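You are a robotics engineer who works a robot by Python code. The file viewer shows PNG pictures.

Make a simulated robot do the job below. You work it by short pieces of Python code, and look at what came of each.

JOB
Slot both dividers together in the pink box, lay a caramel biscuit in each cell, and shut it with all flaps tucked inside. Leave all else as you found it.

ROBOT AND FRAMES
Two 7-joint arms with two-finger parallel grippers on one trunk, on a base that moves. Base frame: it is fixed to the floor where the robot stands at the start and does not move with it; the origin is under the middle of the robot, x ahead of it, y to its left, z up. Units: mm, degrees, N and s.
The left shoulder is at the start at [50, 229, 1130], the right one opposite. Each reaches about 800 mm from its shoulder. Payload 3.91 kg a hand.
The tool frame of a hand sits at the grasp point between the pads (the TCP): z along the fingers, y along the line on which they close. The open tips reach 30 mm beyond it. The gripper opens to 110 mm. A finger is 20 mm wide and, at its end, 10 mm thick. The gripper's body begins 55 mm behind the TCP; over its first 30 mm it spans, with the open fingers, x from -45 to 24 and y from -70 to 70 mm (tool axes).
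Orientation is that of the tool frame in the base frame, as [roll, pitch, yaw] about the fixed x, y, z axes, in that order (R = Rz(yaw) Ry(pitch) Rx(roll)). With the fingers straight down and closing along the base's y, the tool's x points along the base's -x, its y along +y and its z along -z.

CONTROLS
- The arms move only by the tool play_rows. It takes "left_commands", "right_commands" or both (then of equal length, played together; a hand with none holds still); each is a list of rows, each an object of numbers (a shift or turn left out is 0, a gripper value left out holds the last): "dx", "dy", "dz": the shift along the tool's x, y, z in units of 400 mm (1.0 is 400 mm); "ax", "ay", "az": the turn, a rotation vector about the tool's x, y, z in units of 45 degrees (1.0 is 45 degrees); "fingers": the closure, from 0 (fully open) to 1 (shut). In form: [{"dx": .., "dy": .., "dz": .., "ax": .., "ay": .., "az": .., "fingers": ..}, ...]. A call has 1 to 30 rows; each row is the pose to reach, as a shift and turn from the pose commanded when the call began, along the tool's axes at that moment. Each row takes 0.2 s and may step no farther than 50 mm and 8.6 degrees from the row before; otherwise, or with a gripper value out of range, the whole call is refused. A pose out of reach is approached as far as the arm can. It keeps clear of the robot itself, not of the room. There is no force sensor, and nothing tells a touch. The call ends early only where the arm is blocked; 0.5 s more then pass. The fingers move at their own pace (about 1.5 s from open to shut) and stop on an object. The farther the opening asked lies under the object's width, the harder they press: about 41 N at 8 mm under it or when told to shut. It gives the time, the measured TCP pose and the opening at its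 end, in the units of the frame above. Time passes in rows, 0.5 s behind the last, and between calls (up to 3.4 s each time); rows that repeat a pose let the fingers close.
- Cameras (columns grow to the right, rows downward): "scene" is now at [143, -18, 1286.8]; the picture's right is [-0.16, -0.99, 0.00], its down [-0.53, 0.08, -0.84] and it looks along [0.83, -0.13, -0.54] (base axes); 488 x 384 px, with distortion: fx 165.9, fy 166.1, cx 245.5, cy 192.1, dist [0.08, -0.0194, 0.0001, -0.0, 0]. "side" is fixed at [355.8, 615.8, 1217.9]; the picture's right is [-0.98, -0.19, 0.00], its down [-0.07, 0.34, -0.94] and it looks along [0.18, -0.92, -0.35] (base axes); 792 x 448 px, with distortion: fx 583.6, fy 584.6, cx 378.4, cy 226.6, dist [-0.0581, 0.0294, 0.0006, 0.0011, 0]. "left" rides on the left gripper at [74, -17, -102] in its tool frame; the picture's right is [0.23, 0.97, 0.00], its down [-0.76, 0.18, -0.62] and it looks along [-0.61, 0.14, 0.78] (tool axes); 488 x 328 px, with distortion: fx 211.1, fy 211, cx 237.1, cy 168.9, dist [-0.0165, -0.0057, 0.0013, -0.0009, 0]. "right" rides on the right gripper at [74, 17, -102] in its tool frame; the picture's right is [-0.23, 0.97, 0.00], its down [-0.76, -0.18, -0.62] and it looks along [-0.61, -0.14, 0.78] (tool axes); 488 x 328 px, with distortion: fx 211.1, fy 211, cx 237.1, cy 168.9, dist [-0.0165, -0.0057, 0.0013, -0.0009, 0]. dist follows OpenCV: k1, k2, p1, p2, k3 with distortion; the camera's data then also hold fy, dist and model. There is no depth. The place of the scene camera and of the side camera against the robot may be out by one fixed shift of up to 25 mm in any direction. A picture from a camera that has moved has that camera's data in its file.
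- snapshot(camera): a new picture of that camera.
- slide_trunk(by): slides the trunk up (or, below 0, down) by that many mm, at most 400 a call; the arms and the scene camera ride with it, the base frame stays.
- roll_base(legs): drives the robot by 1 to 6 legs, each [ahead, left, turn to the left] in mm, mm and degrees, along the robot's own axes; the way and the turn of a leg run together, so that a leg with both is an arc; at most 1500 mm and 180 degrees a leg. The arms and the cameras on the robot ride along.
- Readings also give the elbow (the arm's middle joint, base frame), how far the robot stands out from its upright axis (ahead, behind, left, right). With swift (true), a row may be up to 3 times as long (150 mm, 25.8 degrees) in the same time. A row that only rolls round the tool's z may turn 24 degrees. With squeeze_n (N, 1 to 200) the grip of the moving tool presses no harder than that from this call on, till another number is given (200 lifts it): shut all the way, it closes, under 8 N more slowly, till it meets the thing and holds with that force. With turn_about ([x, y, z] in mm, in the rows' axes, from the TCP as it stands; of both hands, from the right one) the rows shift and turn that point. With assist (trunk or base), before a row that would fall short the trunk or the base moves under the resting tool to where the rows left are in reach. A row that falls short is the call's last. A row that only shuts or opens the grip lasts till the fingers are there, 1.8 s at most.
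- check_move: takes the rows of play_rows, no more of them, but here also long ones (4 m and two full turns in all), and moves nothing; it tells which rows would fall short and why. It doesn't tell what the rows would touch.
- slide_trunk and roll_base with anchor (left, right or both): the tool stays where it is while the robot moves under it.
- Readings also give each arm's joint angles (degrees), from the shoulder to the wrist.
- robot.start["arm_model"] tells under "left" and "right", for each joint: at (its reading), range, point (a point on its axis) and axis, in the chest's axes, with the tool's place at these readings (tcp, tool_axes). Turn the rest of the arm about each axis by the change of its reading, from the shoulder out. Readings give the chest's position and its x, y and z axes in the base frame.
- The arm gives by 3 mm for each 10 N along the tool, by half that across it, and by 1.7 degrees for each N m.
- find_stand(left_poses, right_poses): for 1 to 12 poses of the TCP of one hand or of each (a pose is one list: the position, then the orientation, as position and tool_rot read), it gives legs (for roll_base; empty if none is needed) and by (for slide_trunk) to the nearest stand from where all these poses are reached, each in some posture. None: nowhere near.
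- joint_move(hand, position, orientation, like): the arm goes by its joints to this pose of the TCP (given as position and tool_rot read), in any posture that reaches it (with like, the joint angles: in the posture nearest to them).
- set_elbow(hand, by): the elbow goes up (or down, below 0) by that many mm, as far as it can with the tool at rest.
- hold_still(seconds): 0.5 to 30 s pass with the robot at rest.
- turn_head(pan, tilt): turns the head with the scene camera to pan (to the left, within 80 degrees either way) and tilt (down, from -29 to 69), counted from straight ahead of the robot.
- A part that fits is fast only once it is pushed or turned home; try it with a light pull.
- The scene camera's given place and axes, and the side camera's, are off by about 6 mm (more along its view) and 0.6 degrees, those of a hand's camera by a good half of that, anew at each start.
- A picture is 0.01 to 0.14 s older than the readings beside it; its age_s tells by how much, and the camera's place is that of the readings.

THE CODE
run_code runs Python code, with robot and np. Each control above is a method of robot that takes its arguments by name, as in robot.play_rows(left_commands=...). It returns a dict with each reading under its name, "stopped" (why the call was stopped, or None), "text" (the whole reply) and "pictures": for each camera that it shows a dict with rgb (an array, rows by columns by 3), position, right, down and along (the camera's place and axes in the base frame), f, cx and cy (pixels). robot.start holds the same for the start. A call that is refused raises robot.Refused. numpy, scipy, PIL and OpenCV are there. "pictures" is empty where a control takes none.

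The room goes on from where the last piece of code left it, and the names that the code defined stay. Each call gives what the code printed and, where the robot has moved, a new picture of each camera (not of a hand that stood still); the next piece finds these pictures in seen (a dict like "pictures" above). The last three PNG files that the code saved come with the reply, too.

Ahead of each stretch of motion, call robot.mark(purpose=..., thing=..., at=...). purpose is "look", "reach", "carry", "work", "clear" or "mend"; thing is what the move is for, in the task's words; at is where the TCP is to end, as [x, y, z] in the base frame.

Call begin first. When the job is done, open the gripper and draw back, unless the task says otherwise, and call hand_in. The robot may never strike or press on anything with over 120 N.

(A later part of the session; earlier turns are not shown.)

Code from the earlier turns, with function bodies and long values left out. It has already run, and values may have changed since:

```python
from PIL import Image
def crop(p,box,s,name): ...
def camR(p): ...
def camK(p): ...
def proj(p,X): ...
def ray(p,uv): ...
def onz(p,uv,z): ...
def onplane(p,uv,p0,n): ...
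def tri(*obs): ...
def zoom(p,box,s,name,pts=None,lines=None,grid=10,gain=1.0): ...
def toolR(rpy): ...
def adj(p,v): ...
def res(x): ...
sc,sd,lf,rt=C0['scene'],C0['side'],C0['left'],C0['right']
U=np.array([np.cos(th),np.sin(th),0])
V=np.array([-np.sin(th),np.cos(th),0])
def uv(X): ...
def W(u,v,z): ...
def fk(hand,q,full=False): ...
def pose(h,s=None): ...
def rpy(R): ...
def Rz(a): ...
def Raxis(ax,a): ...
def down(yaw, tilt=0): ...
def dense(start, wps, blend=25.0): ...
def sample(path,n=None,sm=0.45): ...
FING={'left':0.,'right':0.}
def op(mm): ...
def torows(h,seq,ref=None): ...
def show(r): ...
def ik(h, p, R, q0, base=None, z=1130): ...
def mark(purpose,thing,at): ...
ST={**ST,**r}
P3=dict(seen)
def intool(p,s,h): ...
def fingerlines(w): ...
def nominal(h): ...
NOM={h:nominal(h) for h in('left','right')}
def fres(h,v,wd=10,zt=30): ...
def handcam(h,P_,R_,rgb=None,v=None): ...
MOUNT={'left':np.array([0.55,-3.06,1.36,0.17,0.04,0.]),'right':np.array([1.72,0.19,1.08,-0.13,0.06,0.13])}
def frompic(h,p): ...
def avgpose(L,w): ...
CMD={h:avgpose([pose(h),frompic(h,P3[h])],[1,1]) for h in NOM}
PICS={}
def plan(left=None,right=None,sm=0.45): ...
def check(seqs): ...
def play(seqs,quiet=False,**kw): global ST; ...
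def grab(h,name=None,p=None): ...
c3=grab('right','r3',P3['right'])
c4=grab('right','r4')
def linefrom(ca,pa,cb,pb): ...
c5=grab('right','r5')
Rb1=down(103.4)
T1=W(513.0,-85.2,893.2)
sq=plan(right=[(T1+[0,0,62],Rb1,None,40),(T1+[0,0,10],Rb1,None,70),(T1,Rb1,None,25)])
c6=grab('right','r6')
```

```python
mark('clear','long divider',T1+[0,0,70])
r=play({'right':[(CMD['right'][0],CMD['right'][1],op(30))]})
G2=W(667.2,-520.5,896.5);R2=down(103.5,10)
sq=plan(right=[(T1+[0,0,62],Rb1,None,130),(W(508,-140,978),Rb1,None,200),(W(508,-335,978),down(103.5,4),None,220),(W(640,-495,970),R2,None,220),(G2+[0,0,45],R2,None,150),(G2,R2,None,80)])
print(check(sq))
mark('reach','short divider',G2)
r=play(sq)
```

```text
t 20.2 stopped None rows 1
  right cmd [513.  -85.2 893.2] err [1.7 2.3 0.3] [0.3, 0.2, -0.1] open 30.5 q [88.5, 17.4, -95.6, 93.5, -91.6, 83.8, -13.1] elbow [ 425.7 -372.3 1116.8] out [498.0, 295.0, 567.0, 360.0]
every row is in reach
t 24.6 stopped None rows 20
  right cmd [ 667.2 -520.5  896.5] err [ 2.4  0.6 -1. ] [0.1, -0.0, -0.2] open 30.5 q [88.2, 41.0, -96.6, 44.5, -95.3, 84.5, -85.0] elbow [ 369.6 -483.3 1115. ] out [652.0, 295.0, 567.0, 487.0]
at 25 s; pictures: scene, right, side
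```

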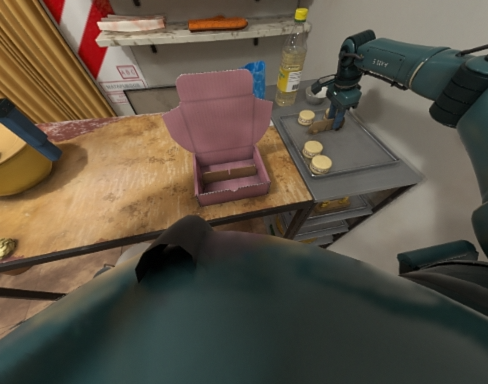

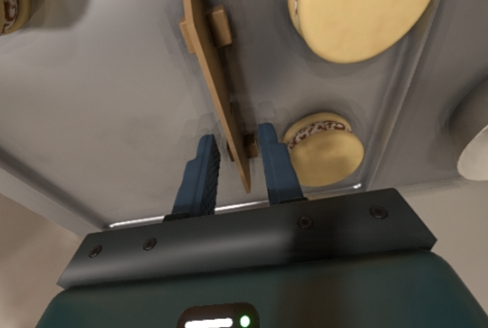

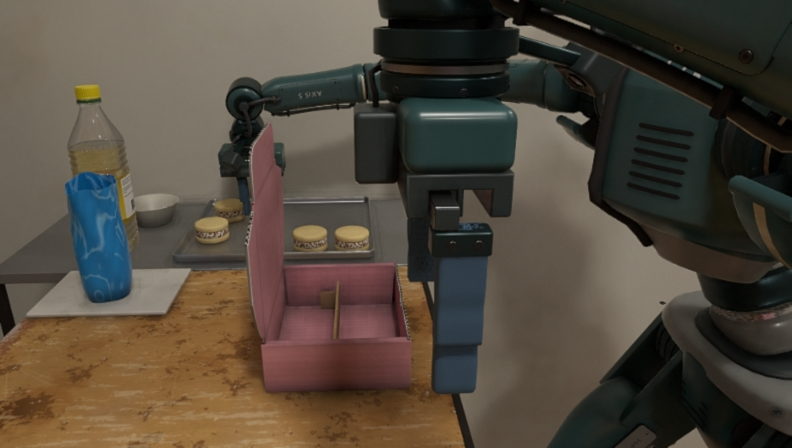

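```python
c7=grab('right','r7');PICS['side7']=seen['side'];PICS['scene7']=seen['scene']
print(uv(c7['tcp'][0]),ST['chest position'])
def tcam(h,c):
    q=adj(NOM[h],MOUNT[h]);q['rgb']=c['rgb'];return q
zoom(c7,(165,0,315,215),5.5,'a.png',gain=1.5)
a=P3['side']['rgb'][110:400,230:420];b=seen['side']['rgb'][110:400,230:420]
Image.fromarray(np.hstack([a,b])).resize((380*3,290*3),Image.BICUBIC).save('b.png')
zoom(seen['side'],(270,255,420,350),7,'c.png',gain=1.5)
```

```text
[[ 668.2 -520.1  895.9]] [87.1, -48.2, 1123.8]
at 25 s; pictures: a.png, b.png, c.png
```

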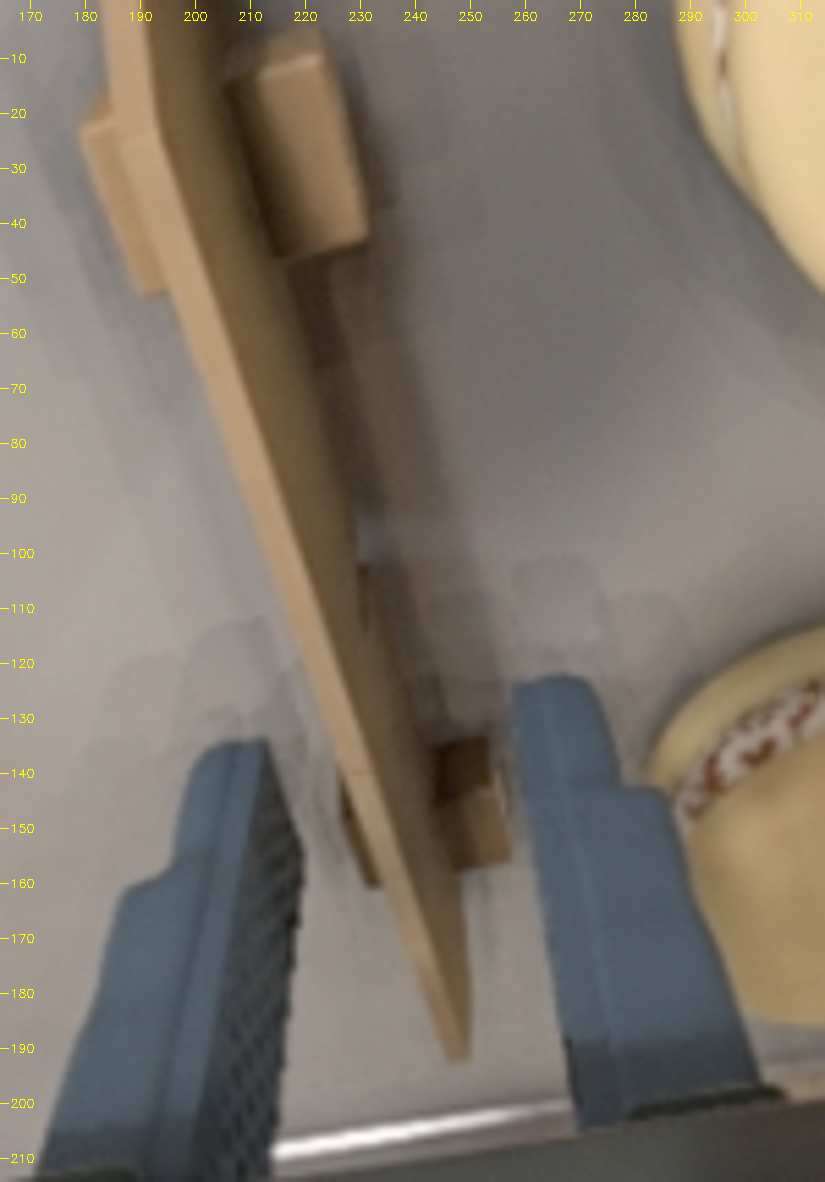

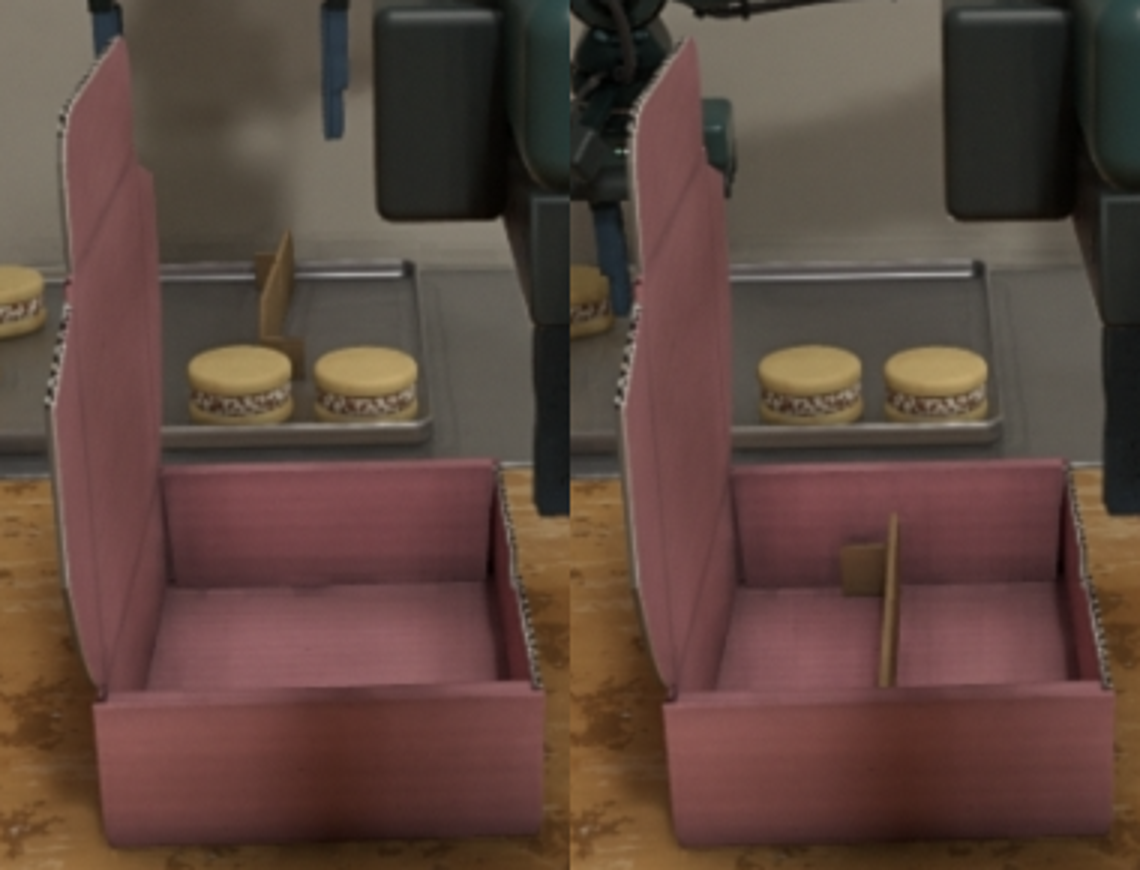

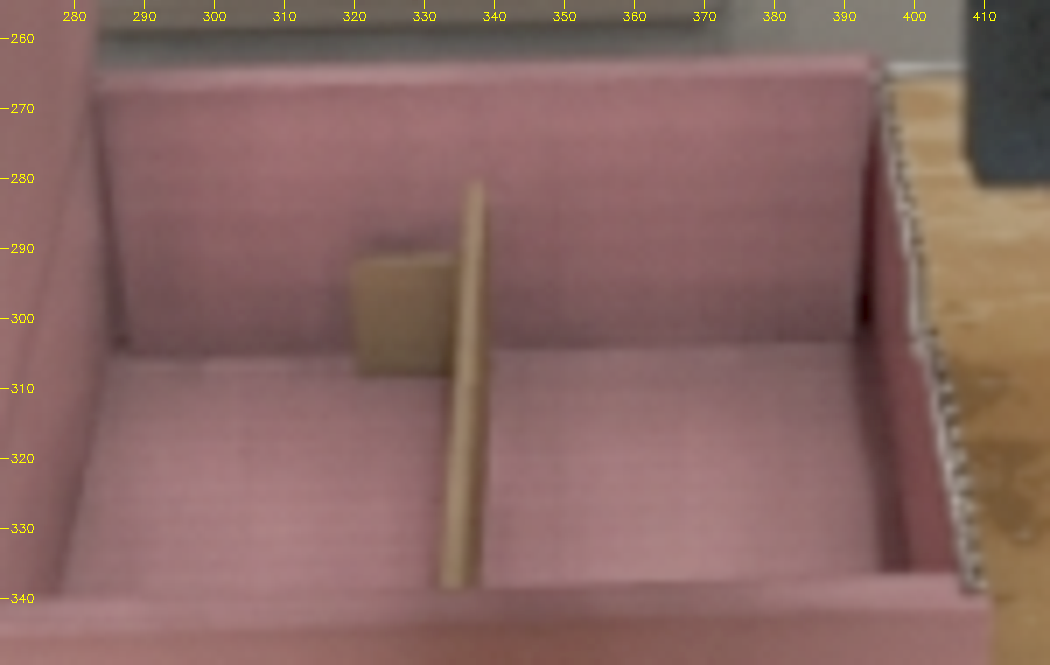

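```python
for z in (885,887,889):
    X=onz(c7,[(186,25),(193.5,23.5),(218,113),(223,112),(245.5,192.3),(249.7,192)],z)
    print(z,uv(X)[:,:2].round(1).tolist(),((X-c7['tcp'][0])@c7['tcp'][1])[:,1])
print(uv(onplane(c7,[(229.5,93),(230.5,101.5),(230.5,113)],W(668.8,0,0),U)))
print(uv(tri((c7,(245.5,192.3)),(c4,(421.5,171.5)))[0]),uv(tri((c7,(186,25)),(c3,(326.2,59)))[0]))
```

```text
885 [[665.2, -447.0], [668.2, -447.2], [665.3, -488.5], [668.0, -488.6], [664.6, -563.4], [667.9, -563.9]] [-3.5 -0.5 -3.1 -0.4 -3.2  0. ]
887 [[665.6, -446.6], [668.6, -446.8], [665.7, -487.3], [668.4, -487.4], [665.1, -560.6], [668.3, -561.2]] [-3.1 -0.1 -2.7 -0.  -2.8  0.4]
889 [[666.0, -446.2], [668.9, -446.4], [666.2, -486.1], [668.8, -486.2], [665.5, -557.8], [668.6, -558.4]] [-2.7  0.2 -2.3  0.4 -2.4  0.7]
[[ 668.8 -502.   841. ]
 [ 668.8 -504.2  849. ]
 [ 668.8 -502.9  865.2]]
[[ 665.2 -559.7  887.6]] [[ 665.8 -445.8  887.4]]
at 25 s; pictures: none, as the robot has not moved
```

```python
mark('reach','short divider',G2)
G2b=G2-1.1*U
r=play({'right':[(G2b,R2,FING['right']),(G2b,R2,1.0)]},squeeze_n=25)
Rb2=down(193.4,10);H2=W(528.5,-109.5,962)
sq=plan(right=[(G2b+[0,0,40],R2,None,80),(W(600,-450,975),down(125,10),None,200),(W(515,-320,975),down(165,10),None,200),(W(516,-150,972),Rb2,None,200),(H2,Rb2,None,80)])
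print(check(sq))
if r['right_opening']<5:
    mark('carry','short divider',H2)
    r=play(sq)
```

```text
t 26.0 stopped None rows 2
  right cmd [ 666.1 -520.5  896.5] err [ 1.9  0.9 -0.7] [0.1, -0.0, 0.1] open 2.3 q [88.4, 41.4, -96.6, 45.2, -95.4, 84.5, -85.0] elbow [ 366.9 -486.8 1114.4] out [650.0, 295.0, 567.0, 487.0]
every row is in reach
t 30.4 stopped None rows 20
  right cmd [ 528.5 -109.5  962. ] err [1.6 1.  1.5] [0.3, -0.0, -0.15] open 1.7 q [94.4, 22.9, -91.7, 101.2, -95.8, 87.2, -100.8] elbow [ 417.3 -399.8 1150.7] out [491.0, 295.0, 567.0, 385.0]
at 30 s; pictures: scene, right, side
```

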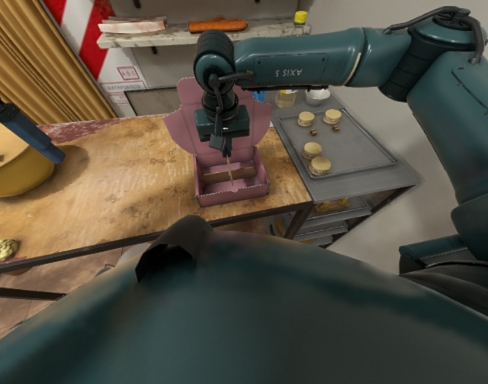

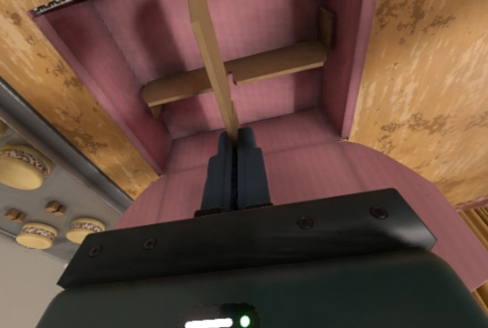

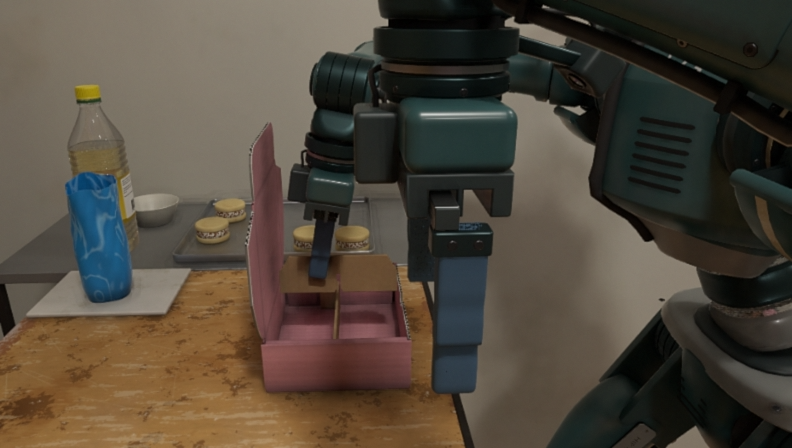

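```python
c8=grab('right','r8');PICS['side8']=seen['side'];PICS['scene8']=seen['scene']
print(uv(c8['tcp'][0]))
zoom(c8,(175,0,285,140),8,'a.png',gain=1.7)
zoom(c8,(20,0,400,200),3.2,'b.png',gain=1.6,grid=20)
zoom(seen['side'],(270,240,420,350),8,'c.png',gain=1.6)
```

```text
[[ 529.2 -109.2  962.8]]
at 30 s; pictures: a.png, b.png, c.png
```

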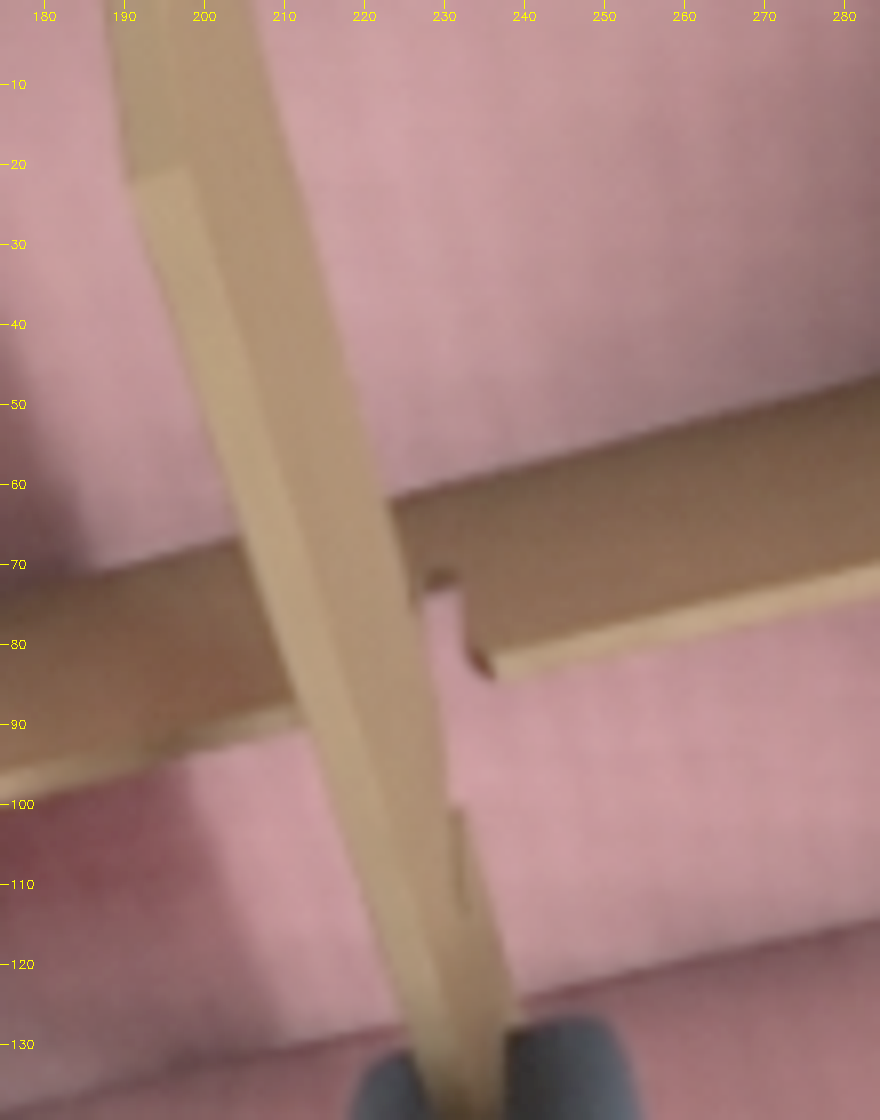

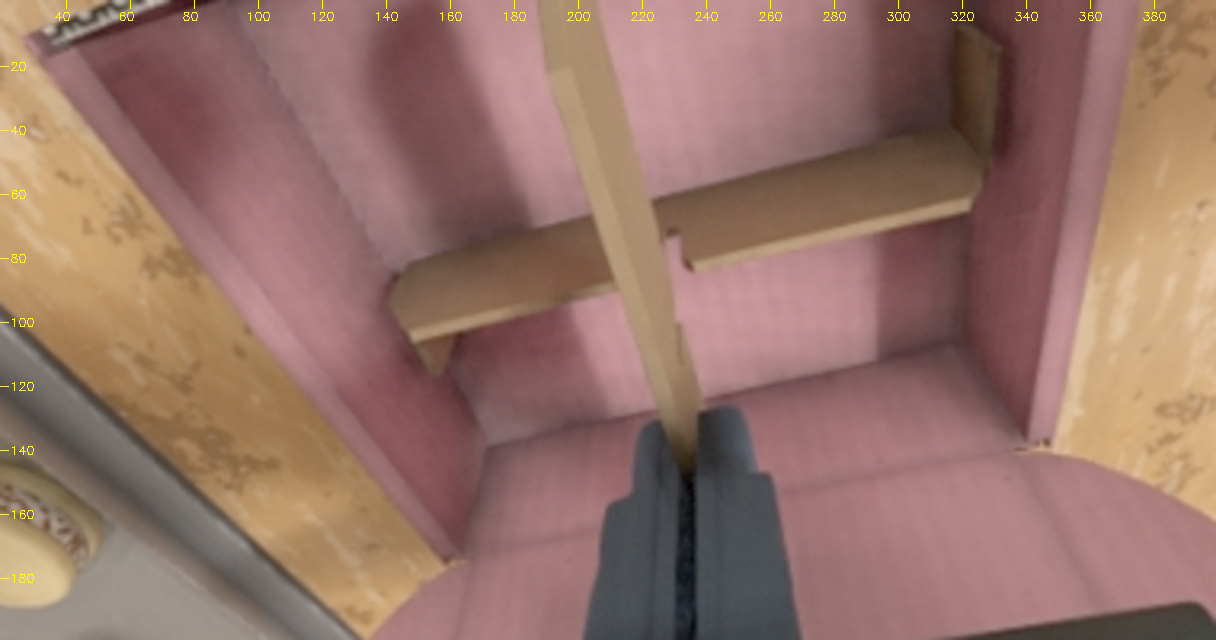

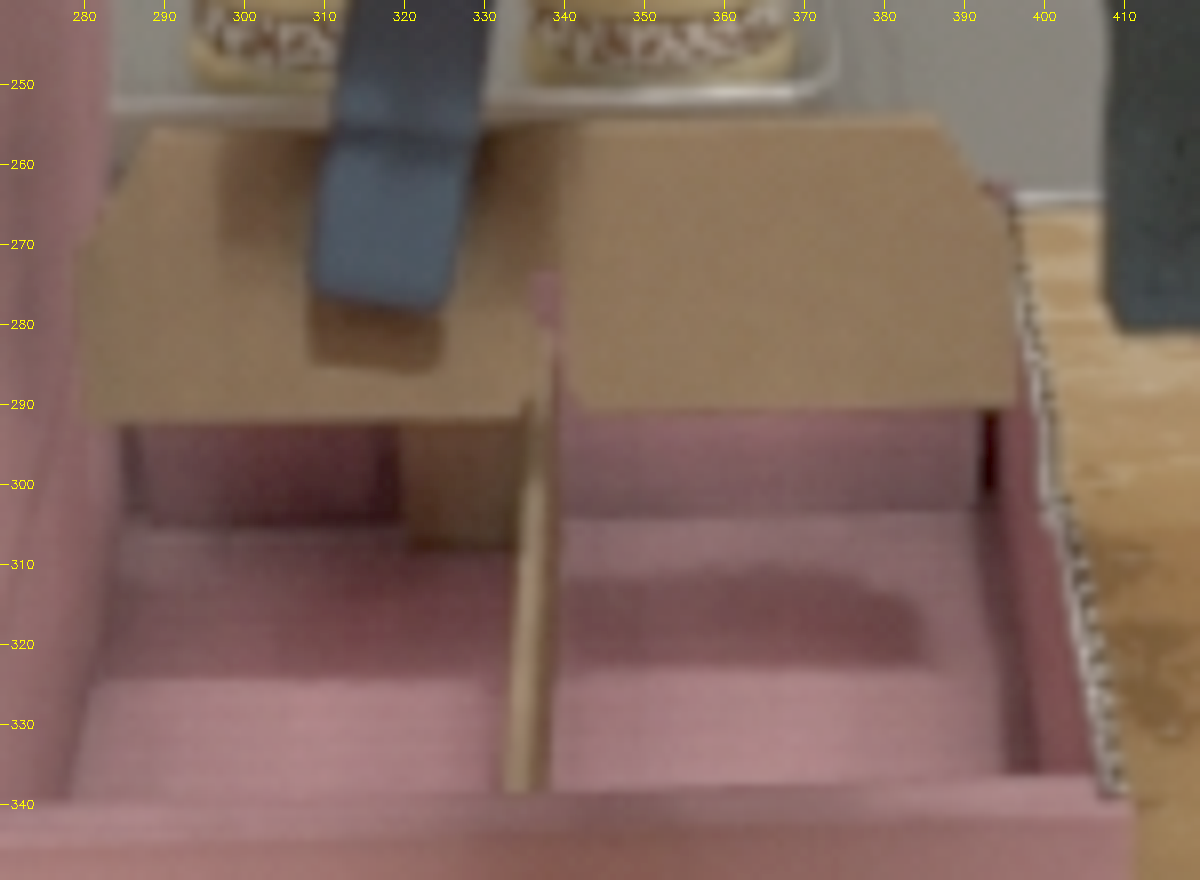

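```python
print('side: D2 slot',uv(onplane(sd,[(337.8,275),(337.9,286),(280,291.5),(396.8,290),(288.5,255.5),(386.5,254.5)],W(0,-108,0),V)))
print('side: D1 top',uv(onz(sd,[(337.3,282),(336.2,302),(334.2,337)],887)))
print('D1 top front edge',uv(onz(c8,[(236,81.3),(285,69.8),(175,96.5),(148.5,101.5),(322,60.5)],886.5)))
print('D1 top back edge',uv(onz(c8,[(237,84.5),(285,73.3),(175,99.5)],886.5)))
print('D1 bottom front',uv(onz(c8,[(223,61.8),(285,46.3),(186,70.5)],843.5)))
for u0 in (511,512): print('D1 slot',uv(onplane(c8,[(227.3,71),(232.3,70.5),(232.7,80),(236,81.3)],W(u0,0,0),U)))
zt=887+962.8-895.9
print('D2 top',uv(onz(c8,[(190.7,22.5),(197.8,20.7),(212,90),(218,88.5),(227,131),(231.5,130)],zt)))
print('D2 bottom left edge',uv(onz(c8,[(206.5,1),(223,62),(229.5,88),(232.7,100.5),(239.5,126)],zt-43)))
print('walls',uv(onz(c8,[(43,16),(160,170),(359,2),(340.5,135),(28,11),(352,136)],899.5)))
print('floor',uv(onz(c8,[(171.5,138.5),(319,106),(95,2)],843.5)))
```

```text
side: D2 slot [[ 511.4 -108.   934.3]
 [ 511.7 -108.   920.2]
 [ 579.3 -108.   915. ]
 [ 442.8 -108.   912.9]
 [ 566.7 -108.   960.3]
 [ 454.9 -108.   958.5]]
side: D1 top [[ 514.7 -186.6  887. ]
 [ 515.2 -131.2  887. ]
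 [ 516.   -50.3  887. ]]
D1 top front edge [[ 514.  -103.4  886.5]
 [ 514.7  -64.7  886.5]
 [ 513.6 -155.1  886.5]
 [ 512.  -178.3  886.5]
 [ 514.6  -36.9  886.5]]
D1 top back edge [[ 516.8 -103.2  886.5]
 [ 517.4  -64.9  886.5]
 [ 516.1 -156.3  886.5]]
D1 bottom front [[ 513.  -113.8  843.5]
 [ 513.9  -56.1  843.5]
 [ 511.8 -150.1  843.5]]
D1 slot [[ 511.  -109.4  870.8]
 [ 511.  -105.2  872.4]
 [ 511.  -105.4  889.4]
 [ 511.  -102.9  892.9]]
D1 slot [[ 512.  -109.7  868.4]
 [ 512.  -105.3  870. ]
 [ 512.  -105.6  887.3]
 [ 512.  -103.   890.8]]
D2 top [[ 455.3 -109.5  953.9]
 [ 455.4 -106.7  953.9]
 [ 483.4 -110.5  953.9]
 [ 483.4 -107.5  953.9]
 [ 508.8 -110.2  953.9]
 [ 508.8 -107.6  953.9]]
D2 bottom left edge [[ 456.4 -106.1  910.9]
 [ 488.3 -106.5  910.9]
 [ 506.  -107.   910.9]
 [ 515.8 -107.3  910.9]
 [ 539.  -107.7  910.9]]
walls [[ 440.  -200.7  899.5]
 [ 579.8 -201.8  899.5]
 [ 479.1  -21.2  899.5]
 [ 582.3  -20.4  899.5]
 [ 435.4 -206.9  899.5]
 [ 586.5   -9.4  899.5]]
floor [[ 584.5 -201.1  843.5]
 [ 585.5  -23.1  843.5]
 [ 444.5 -195.9  843.5]]
at 30 s; pictures: none, as the robot has not moved
```

```python
Rb2=down(193.7,10)
T2=H2+3.5*U+0.9*V
sq=plan(right=[(T2-[0,0,10],Rb2,None,40),(T2-[0,0,23],Rb2,None,40)])
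mark('carry','short divider',T2-[0,0,67])
r=play(sq)
c9=grab('right','r9');PICS['side9']=seen['side']
```

```text
t 31.9 stopped None rows 6
  right cmd [ 532.  -108.6  939. ] err [ 2.  -1.3  1. ] [0.2, -0.0, 0.03] open 1.7 q [92.3, 22.7, -93.2, 100.1, -98.1, 85.0, -101.8] elbow [ 419.6 -397.  1142. ] out [496.0, 295.0, 567.0, 385.0]
at 32 s; pictures: scene, right, side
```

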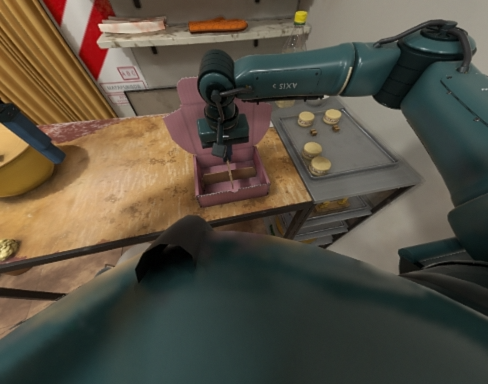

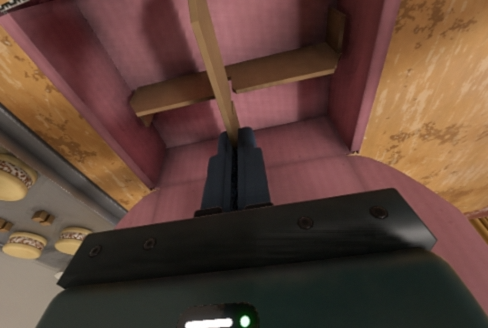

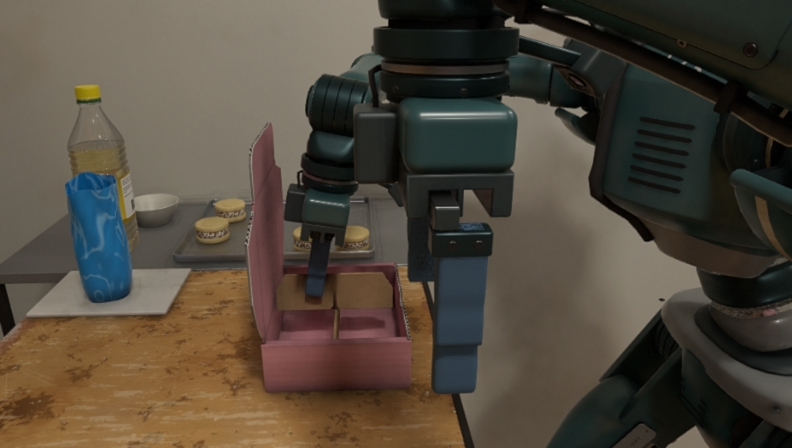

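```python
c9=grab('right','r9');PICS['side9']=seen['side']
print(uv(c9['tcp'][0]))
zoom(c9,(190,50,280,140),11,'a.png',gain=1.7)
zoom(seen['side'],(270,255,420,350),8,'c.png',gain=1.6)
```

```text
[[ 533.  -108.6  939.5]]
at 32 s; pictures: a.png, c.png
```

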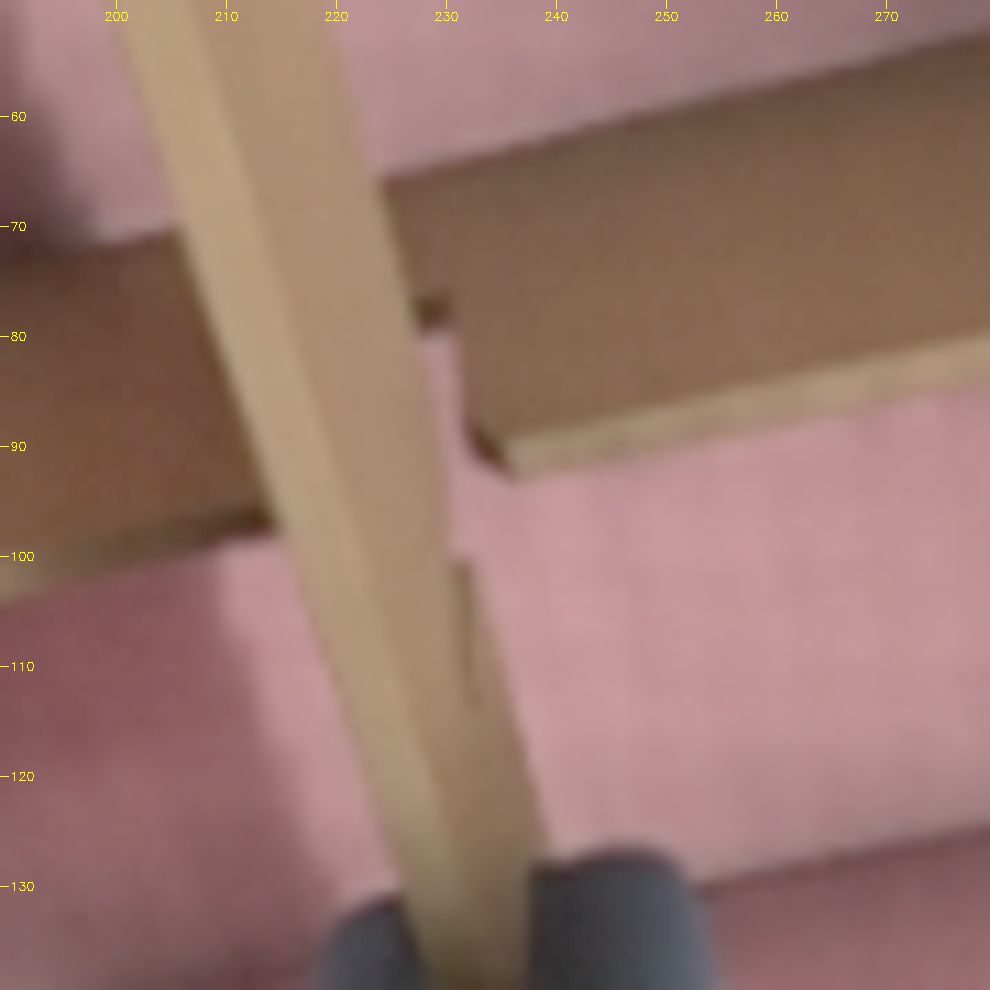

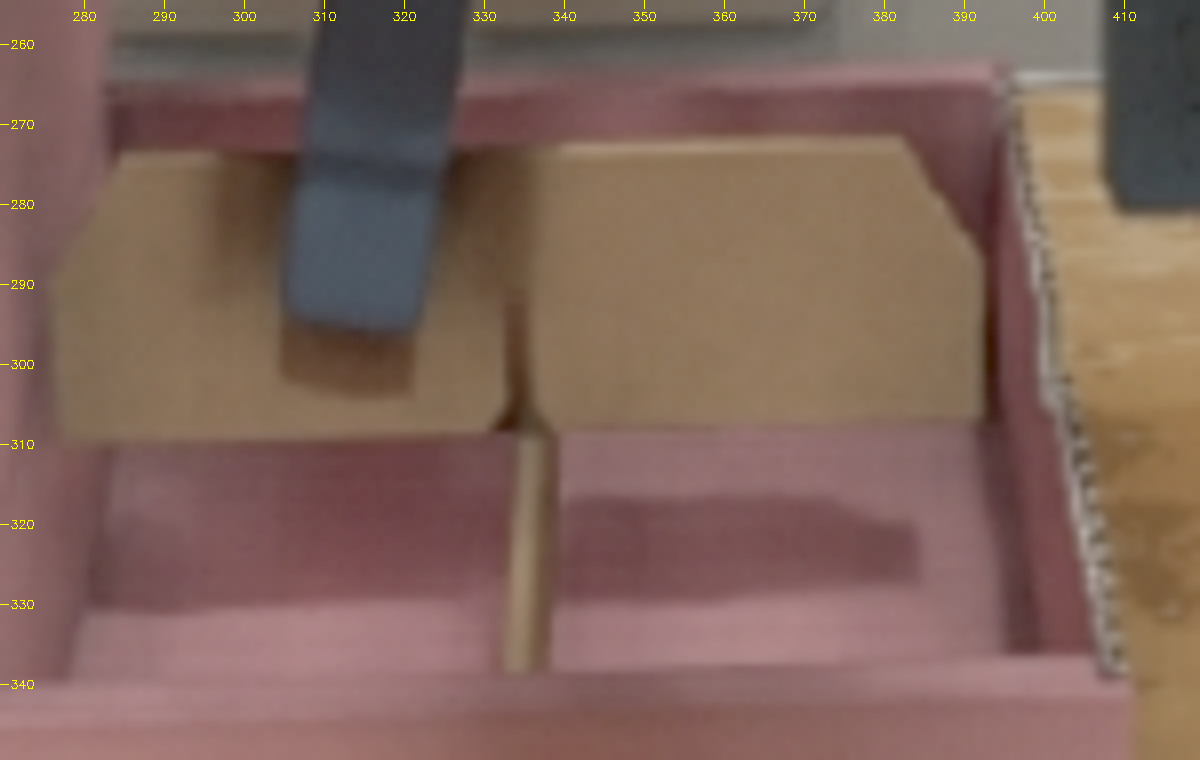

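```python
T2=W(530.2,-108.1,894.0)
sq=plan(right=[(W(530.2,-108.1,937.5),Rb2,None,8),(W(530.2,-108.1,925),Rb2,None,25),(T2,Rb2,None,35)])
mark('work','short divider into the long divider',T2)
r=play(sq)
```

```text
t 34.3 stopped None rows 11
  right cmd [ 530.2 -108.1  894. ] err [0.4 1.5 1.3] [0.2, -0.0, 0.03] open 1.7 q [88.0, 22.3, -96.3, 100.3, -102.9, 81.3, -100.3] elbow [ 418.1 -395.2 1117.6] out [491.0, 295.0, 567.0, 385.0]
at 34 s; pictures: scene, right, side
```

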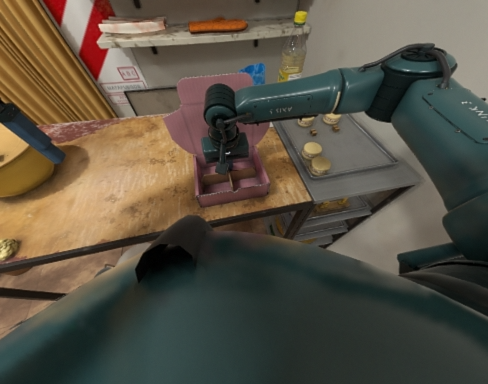

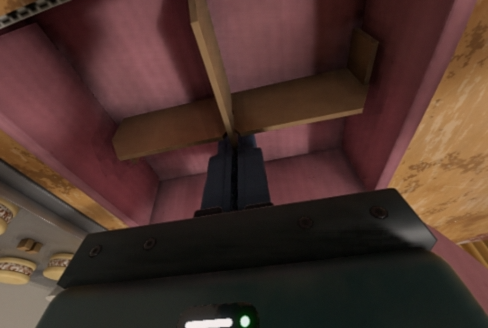

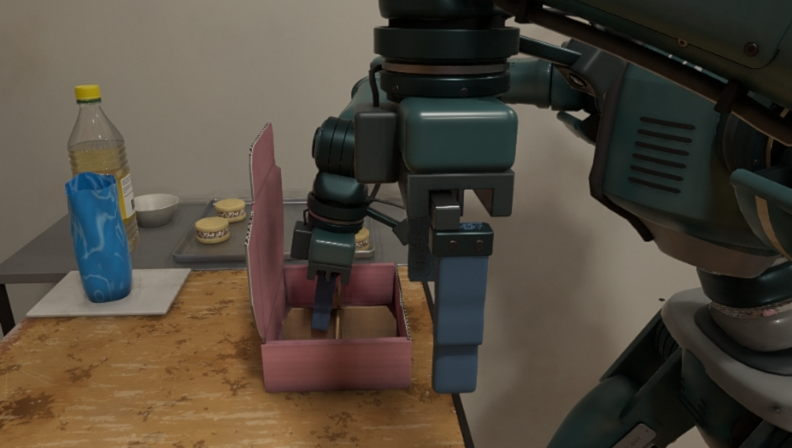

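```python
c10=grab('right','r10');PICS['side10']=seen['side']
print(uv(c10['tcp'][0]))
zoom(c10,(100,0,400,200),4,'a.png',gain=1.9,grid=20)
zoom(seen['side'],(270,255,420,350),8,'c.png',gain=1.8)
zoom(seen['side'],(270,160,440,300),7,'b.png',gain=1.8)
```

```text
[[ 530.4 -107.4  894.5]]
at 34 s; pictures: a.png, c.png, b.png
```

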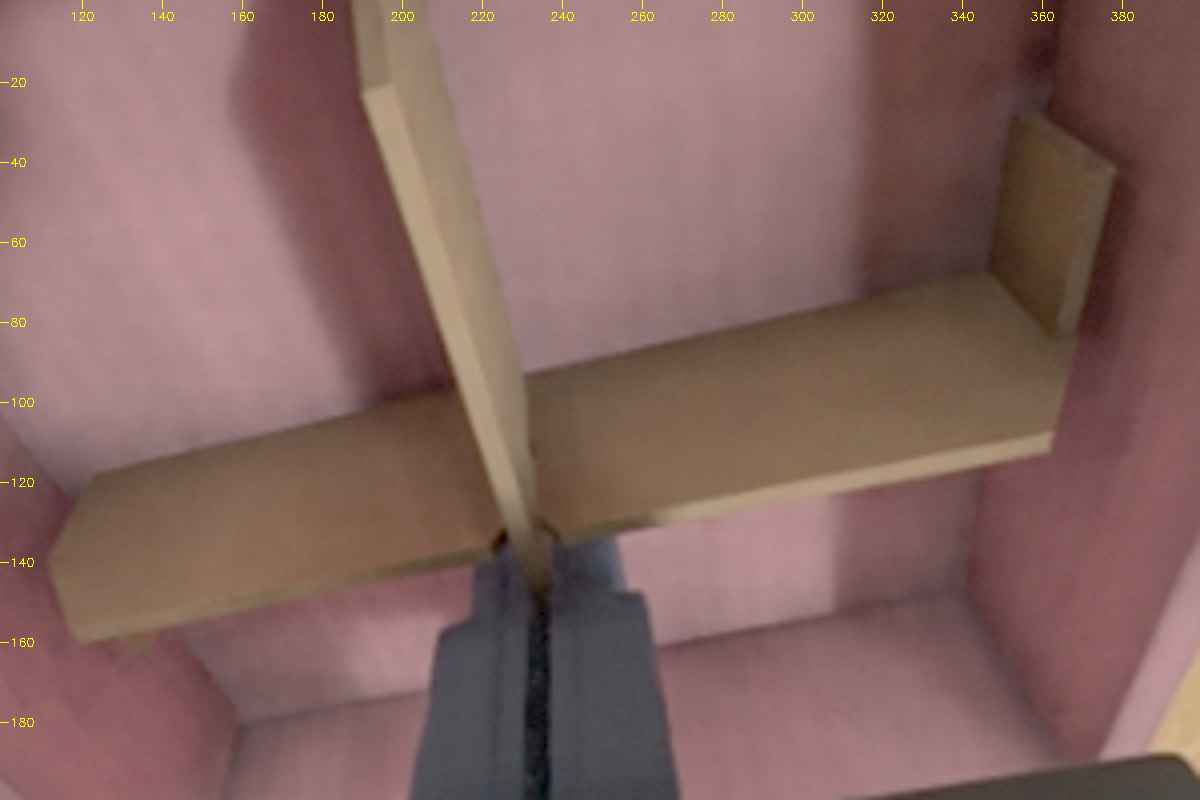

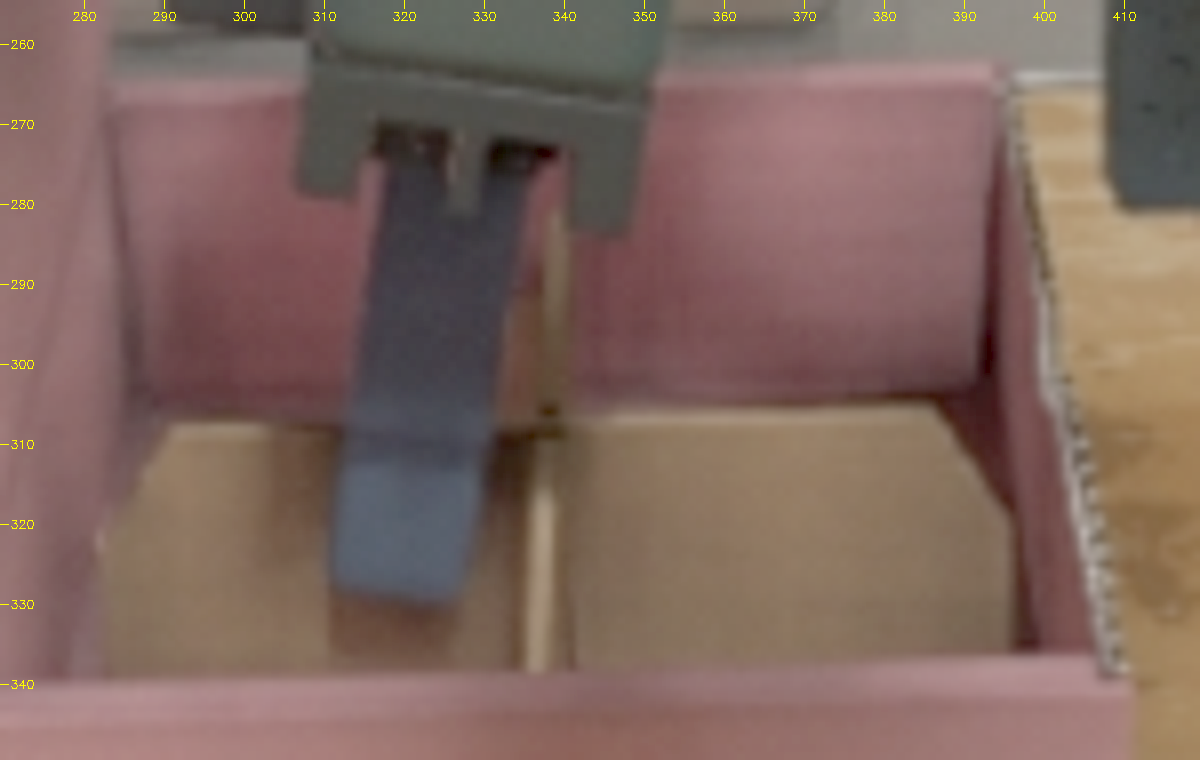

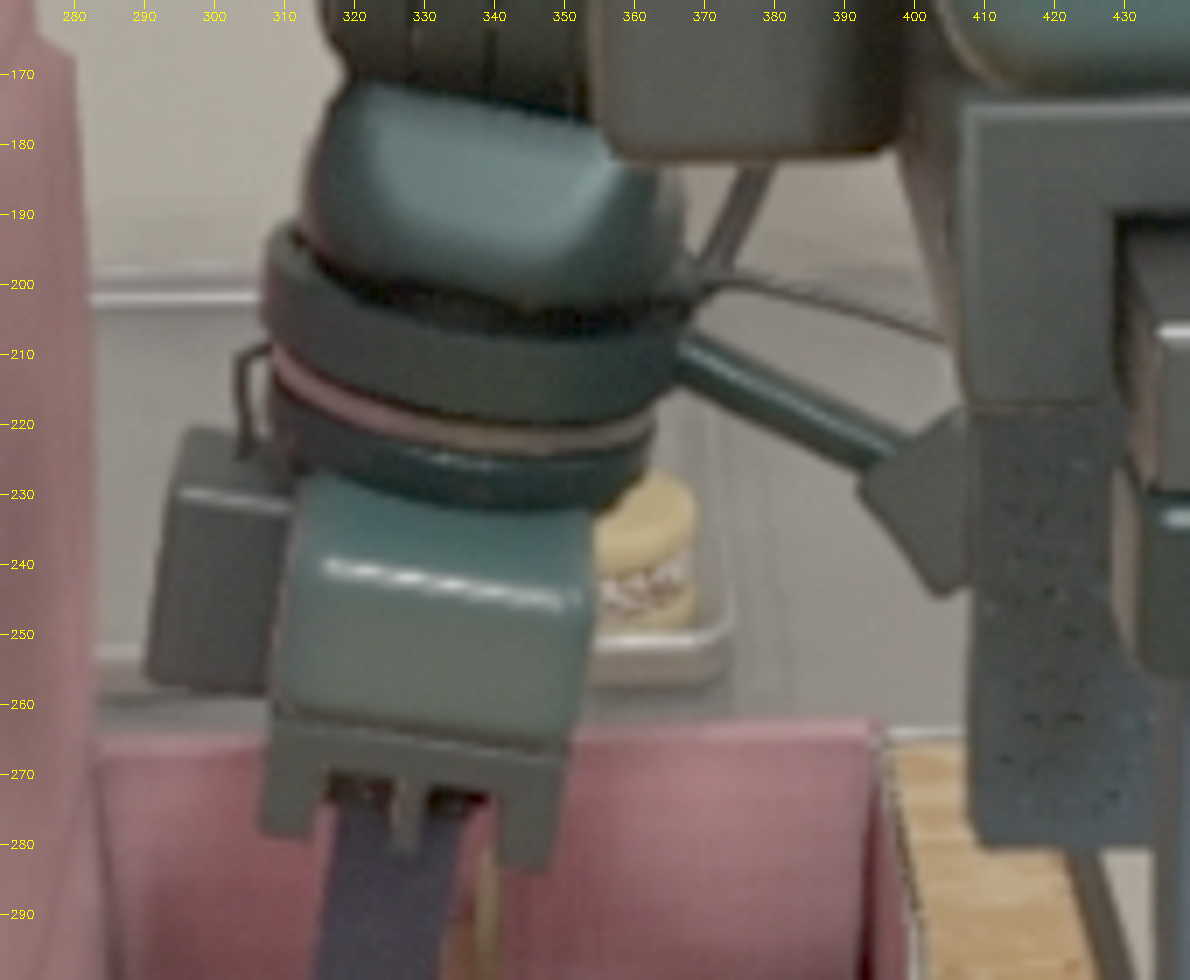

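```python
print('side: D2',uv(onplane(sd,[(281.5,322),(396.5,320),(290.5,308),(386,305.5),(338,306.8)],W(0,-106.5,0),V)))
print('side: D1 top',uv(onz(sd,[(339.2,282),(337.6,314),(336.6,337)],887)))
print('side: front wall inner top', uv(onz(sd,[(394.8,267),(399,296),(406.5,336)],902)),'floor',uv(onz(sd,[(391.5,303),(396,335),(285,306),(279,338)],846)))
print('D1 top front',uv(onz(c10,[(237.5,133),(361.5,107.5),(118,157.5)],886.5)))
print('D1 bottom front',uv(onz(c10,[(231,92.8),(346,68),(123.5,117.5)],843.5)))
print('D2 top',uv(onz(c10,[(190.5,22.5),(197.3,20.7),(226,128),(231,127)],886)))
print('D2 bottom',uv(onz(c10,[(206,1),(222,58),(230.5,92)],843.5)))
print('floor',uv(onz(c10,[(159,180.5),(341.5,147.5),(100,104),(364,15)],843.5)))
print('ear',uv(onz(c10,[(377.8,41),(368.5,84)],866)))
```

```text
side: D2 [[ 580.1 -106.5  875.4]
 [ 443.1 -106.5  873.6]
 [ 568.3 -106.5  893.8]
 [ 455.7 -106.5  893.6]
 [ 512.4 -106.5  893.7]]
side: D1 top [[ 512.2 -186.4  887. ]
 [ 513.  -101.2  887. ]
 [ 513.4  -50.1  887. ]]
side: front wall inner top [[ 438.4 -196.2  902. ]
 [ 439.7 -113.5  902. ]
 [ 439.4  -23.1  902. ]] floor [[ 442.3 -201.   846. ]
 [ 442.7 -117.9  846. ]
 [ 587.1 -200.9  846. ]
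 [ 586.4 -119.   846. ]]
D1 top front [[ 512.2 -103.   886.5]
 [ 512.6  -36.2  886.5]
 [ 511.3 -177.9  886.5]]
D1 bottom front [[ 510.4 -105.2  843.5]
 [ 512.   -27.8  843.5]
 [ 509.2 -187.9  843.5]]
D2 top [[ 456.4 -108.3  886. ]
 [ 456.5 -105.6  886. ]
 [ 507.6 -108.5  886. ]
 [ 507.6 -105.6  886. ]]
D2 bottom [[ 457.5 -105.   843.5]
 [ 486.7 -104.9  843.5]
 [ 509.8 -105.4  843.5]]
floor [[ 584.2 -199.4  843.5]
 [ 586.6  -21.3  843.5]
 [ 495.  -196.9  843.5]
 [ 483.2  -21.8  843.5]]
ear [[489.3 -23.8 866. ]
 [512.8 -23.5 866. ]]
at 34 s; pictures: none, as the robot has not moved
```

```python
T2b=T2+2.6*U-3.1*V+[0,0,1.0]
mark('carry','both dividers to the middle of the box',T2b)
sq=plan(right=[(T2b,Rb2,None,12)])
sq['right'].append((T2b,Rb2,1.0));sq['right'].append((T2b,Rb2,op(28)))
r=play(sq)
```

```text
t 36.0 stopped None rows 6
  right cmd [ 532.8 -111.2  895. ] err [ 1.4  2.1 -0.7] [0.3, -0.0, 0.05] open 27.9 q [87.9, 22.6, -96.3, 99.7, -102.9, 81.0, -101.2] elbow [ 418.1 -396.4 1116. ] out [496.0, 295.0, 567.0, 387.0]
at 36 s; pictures: scene, right, side
```

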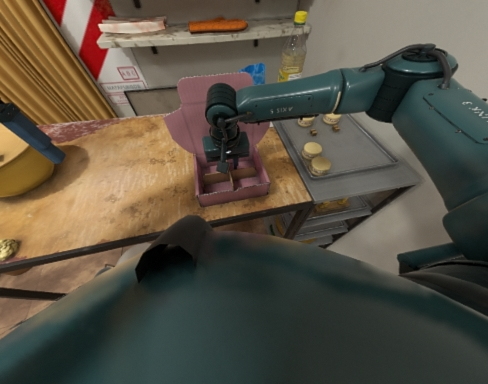

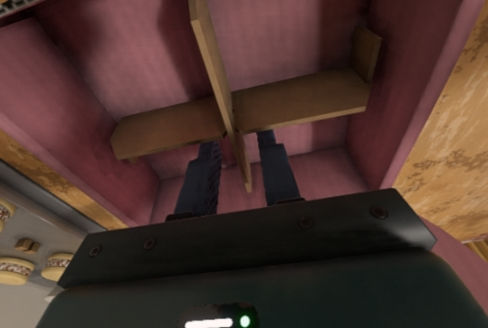

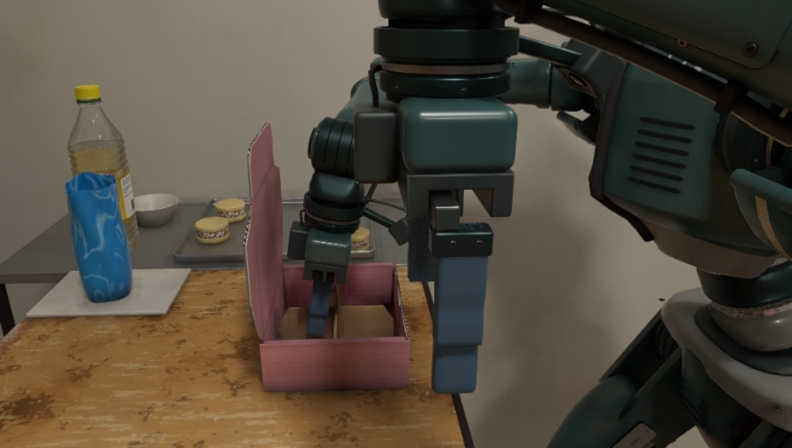

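```python
c11=grab('right','r11');PICS['side11']=seen['side']
print(uv(c11['tcp'][0]))
zoom(c11,(0,0,488,230),2.6,'a.png',gain=1.9,grid=20)
zoom(c11,(300,0,440,200),6,'b.png',gain=2.0,grid=10)
zoom(seen['side'],(255,255,420,395),7,'c.png',gain=1.8)
```

```text
[[ 533.6 -110.3  894.7]]
at 36 s; pictures: a.png, b.png, c.png
```

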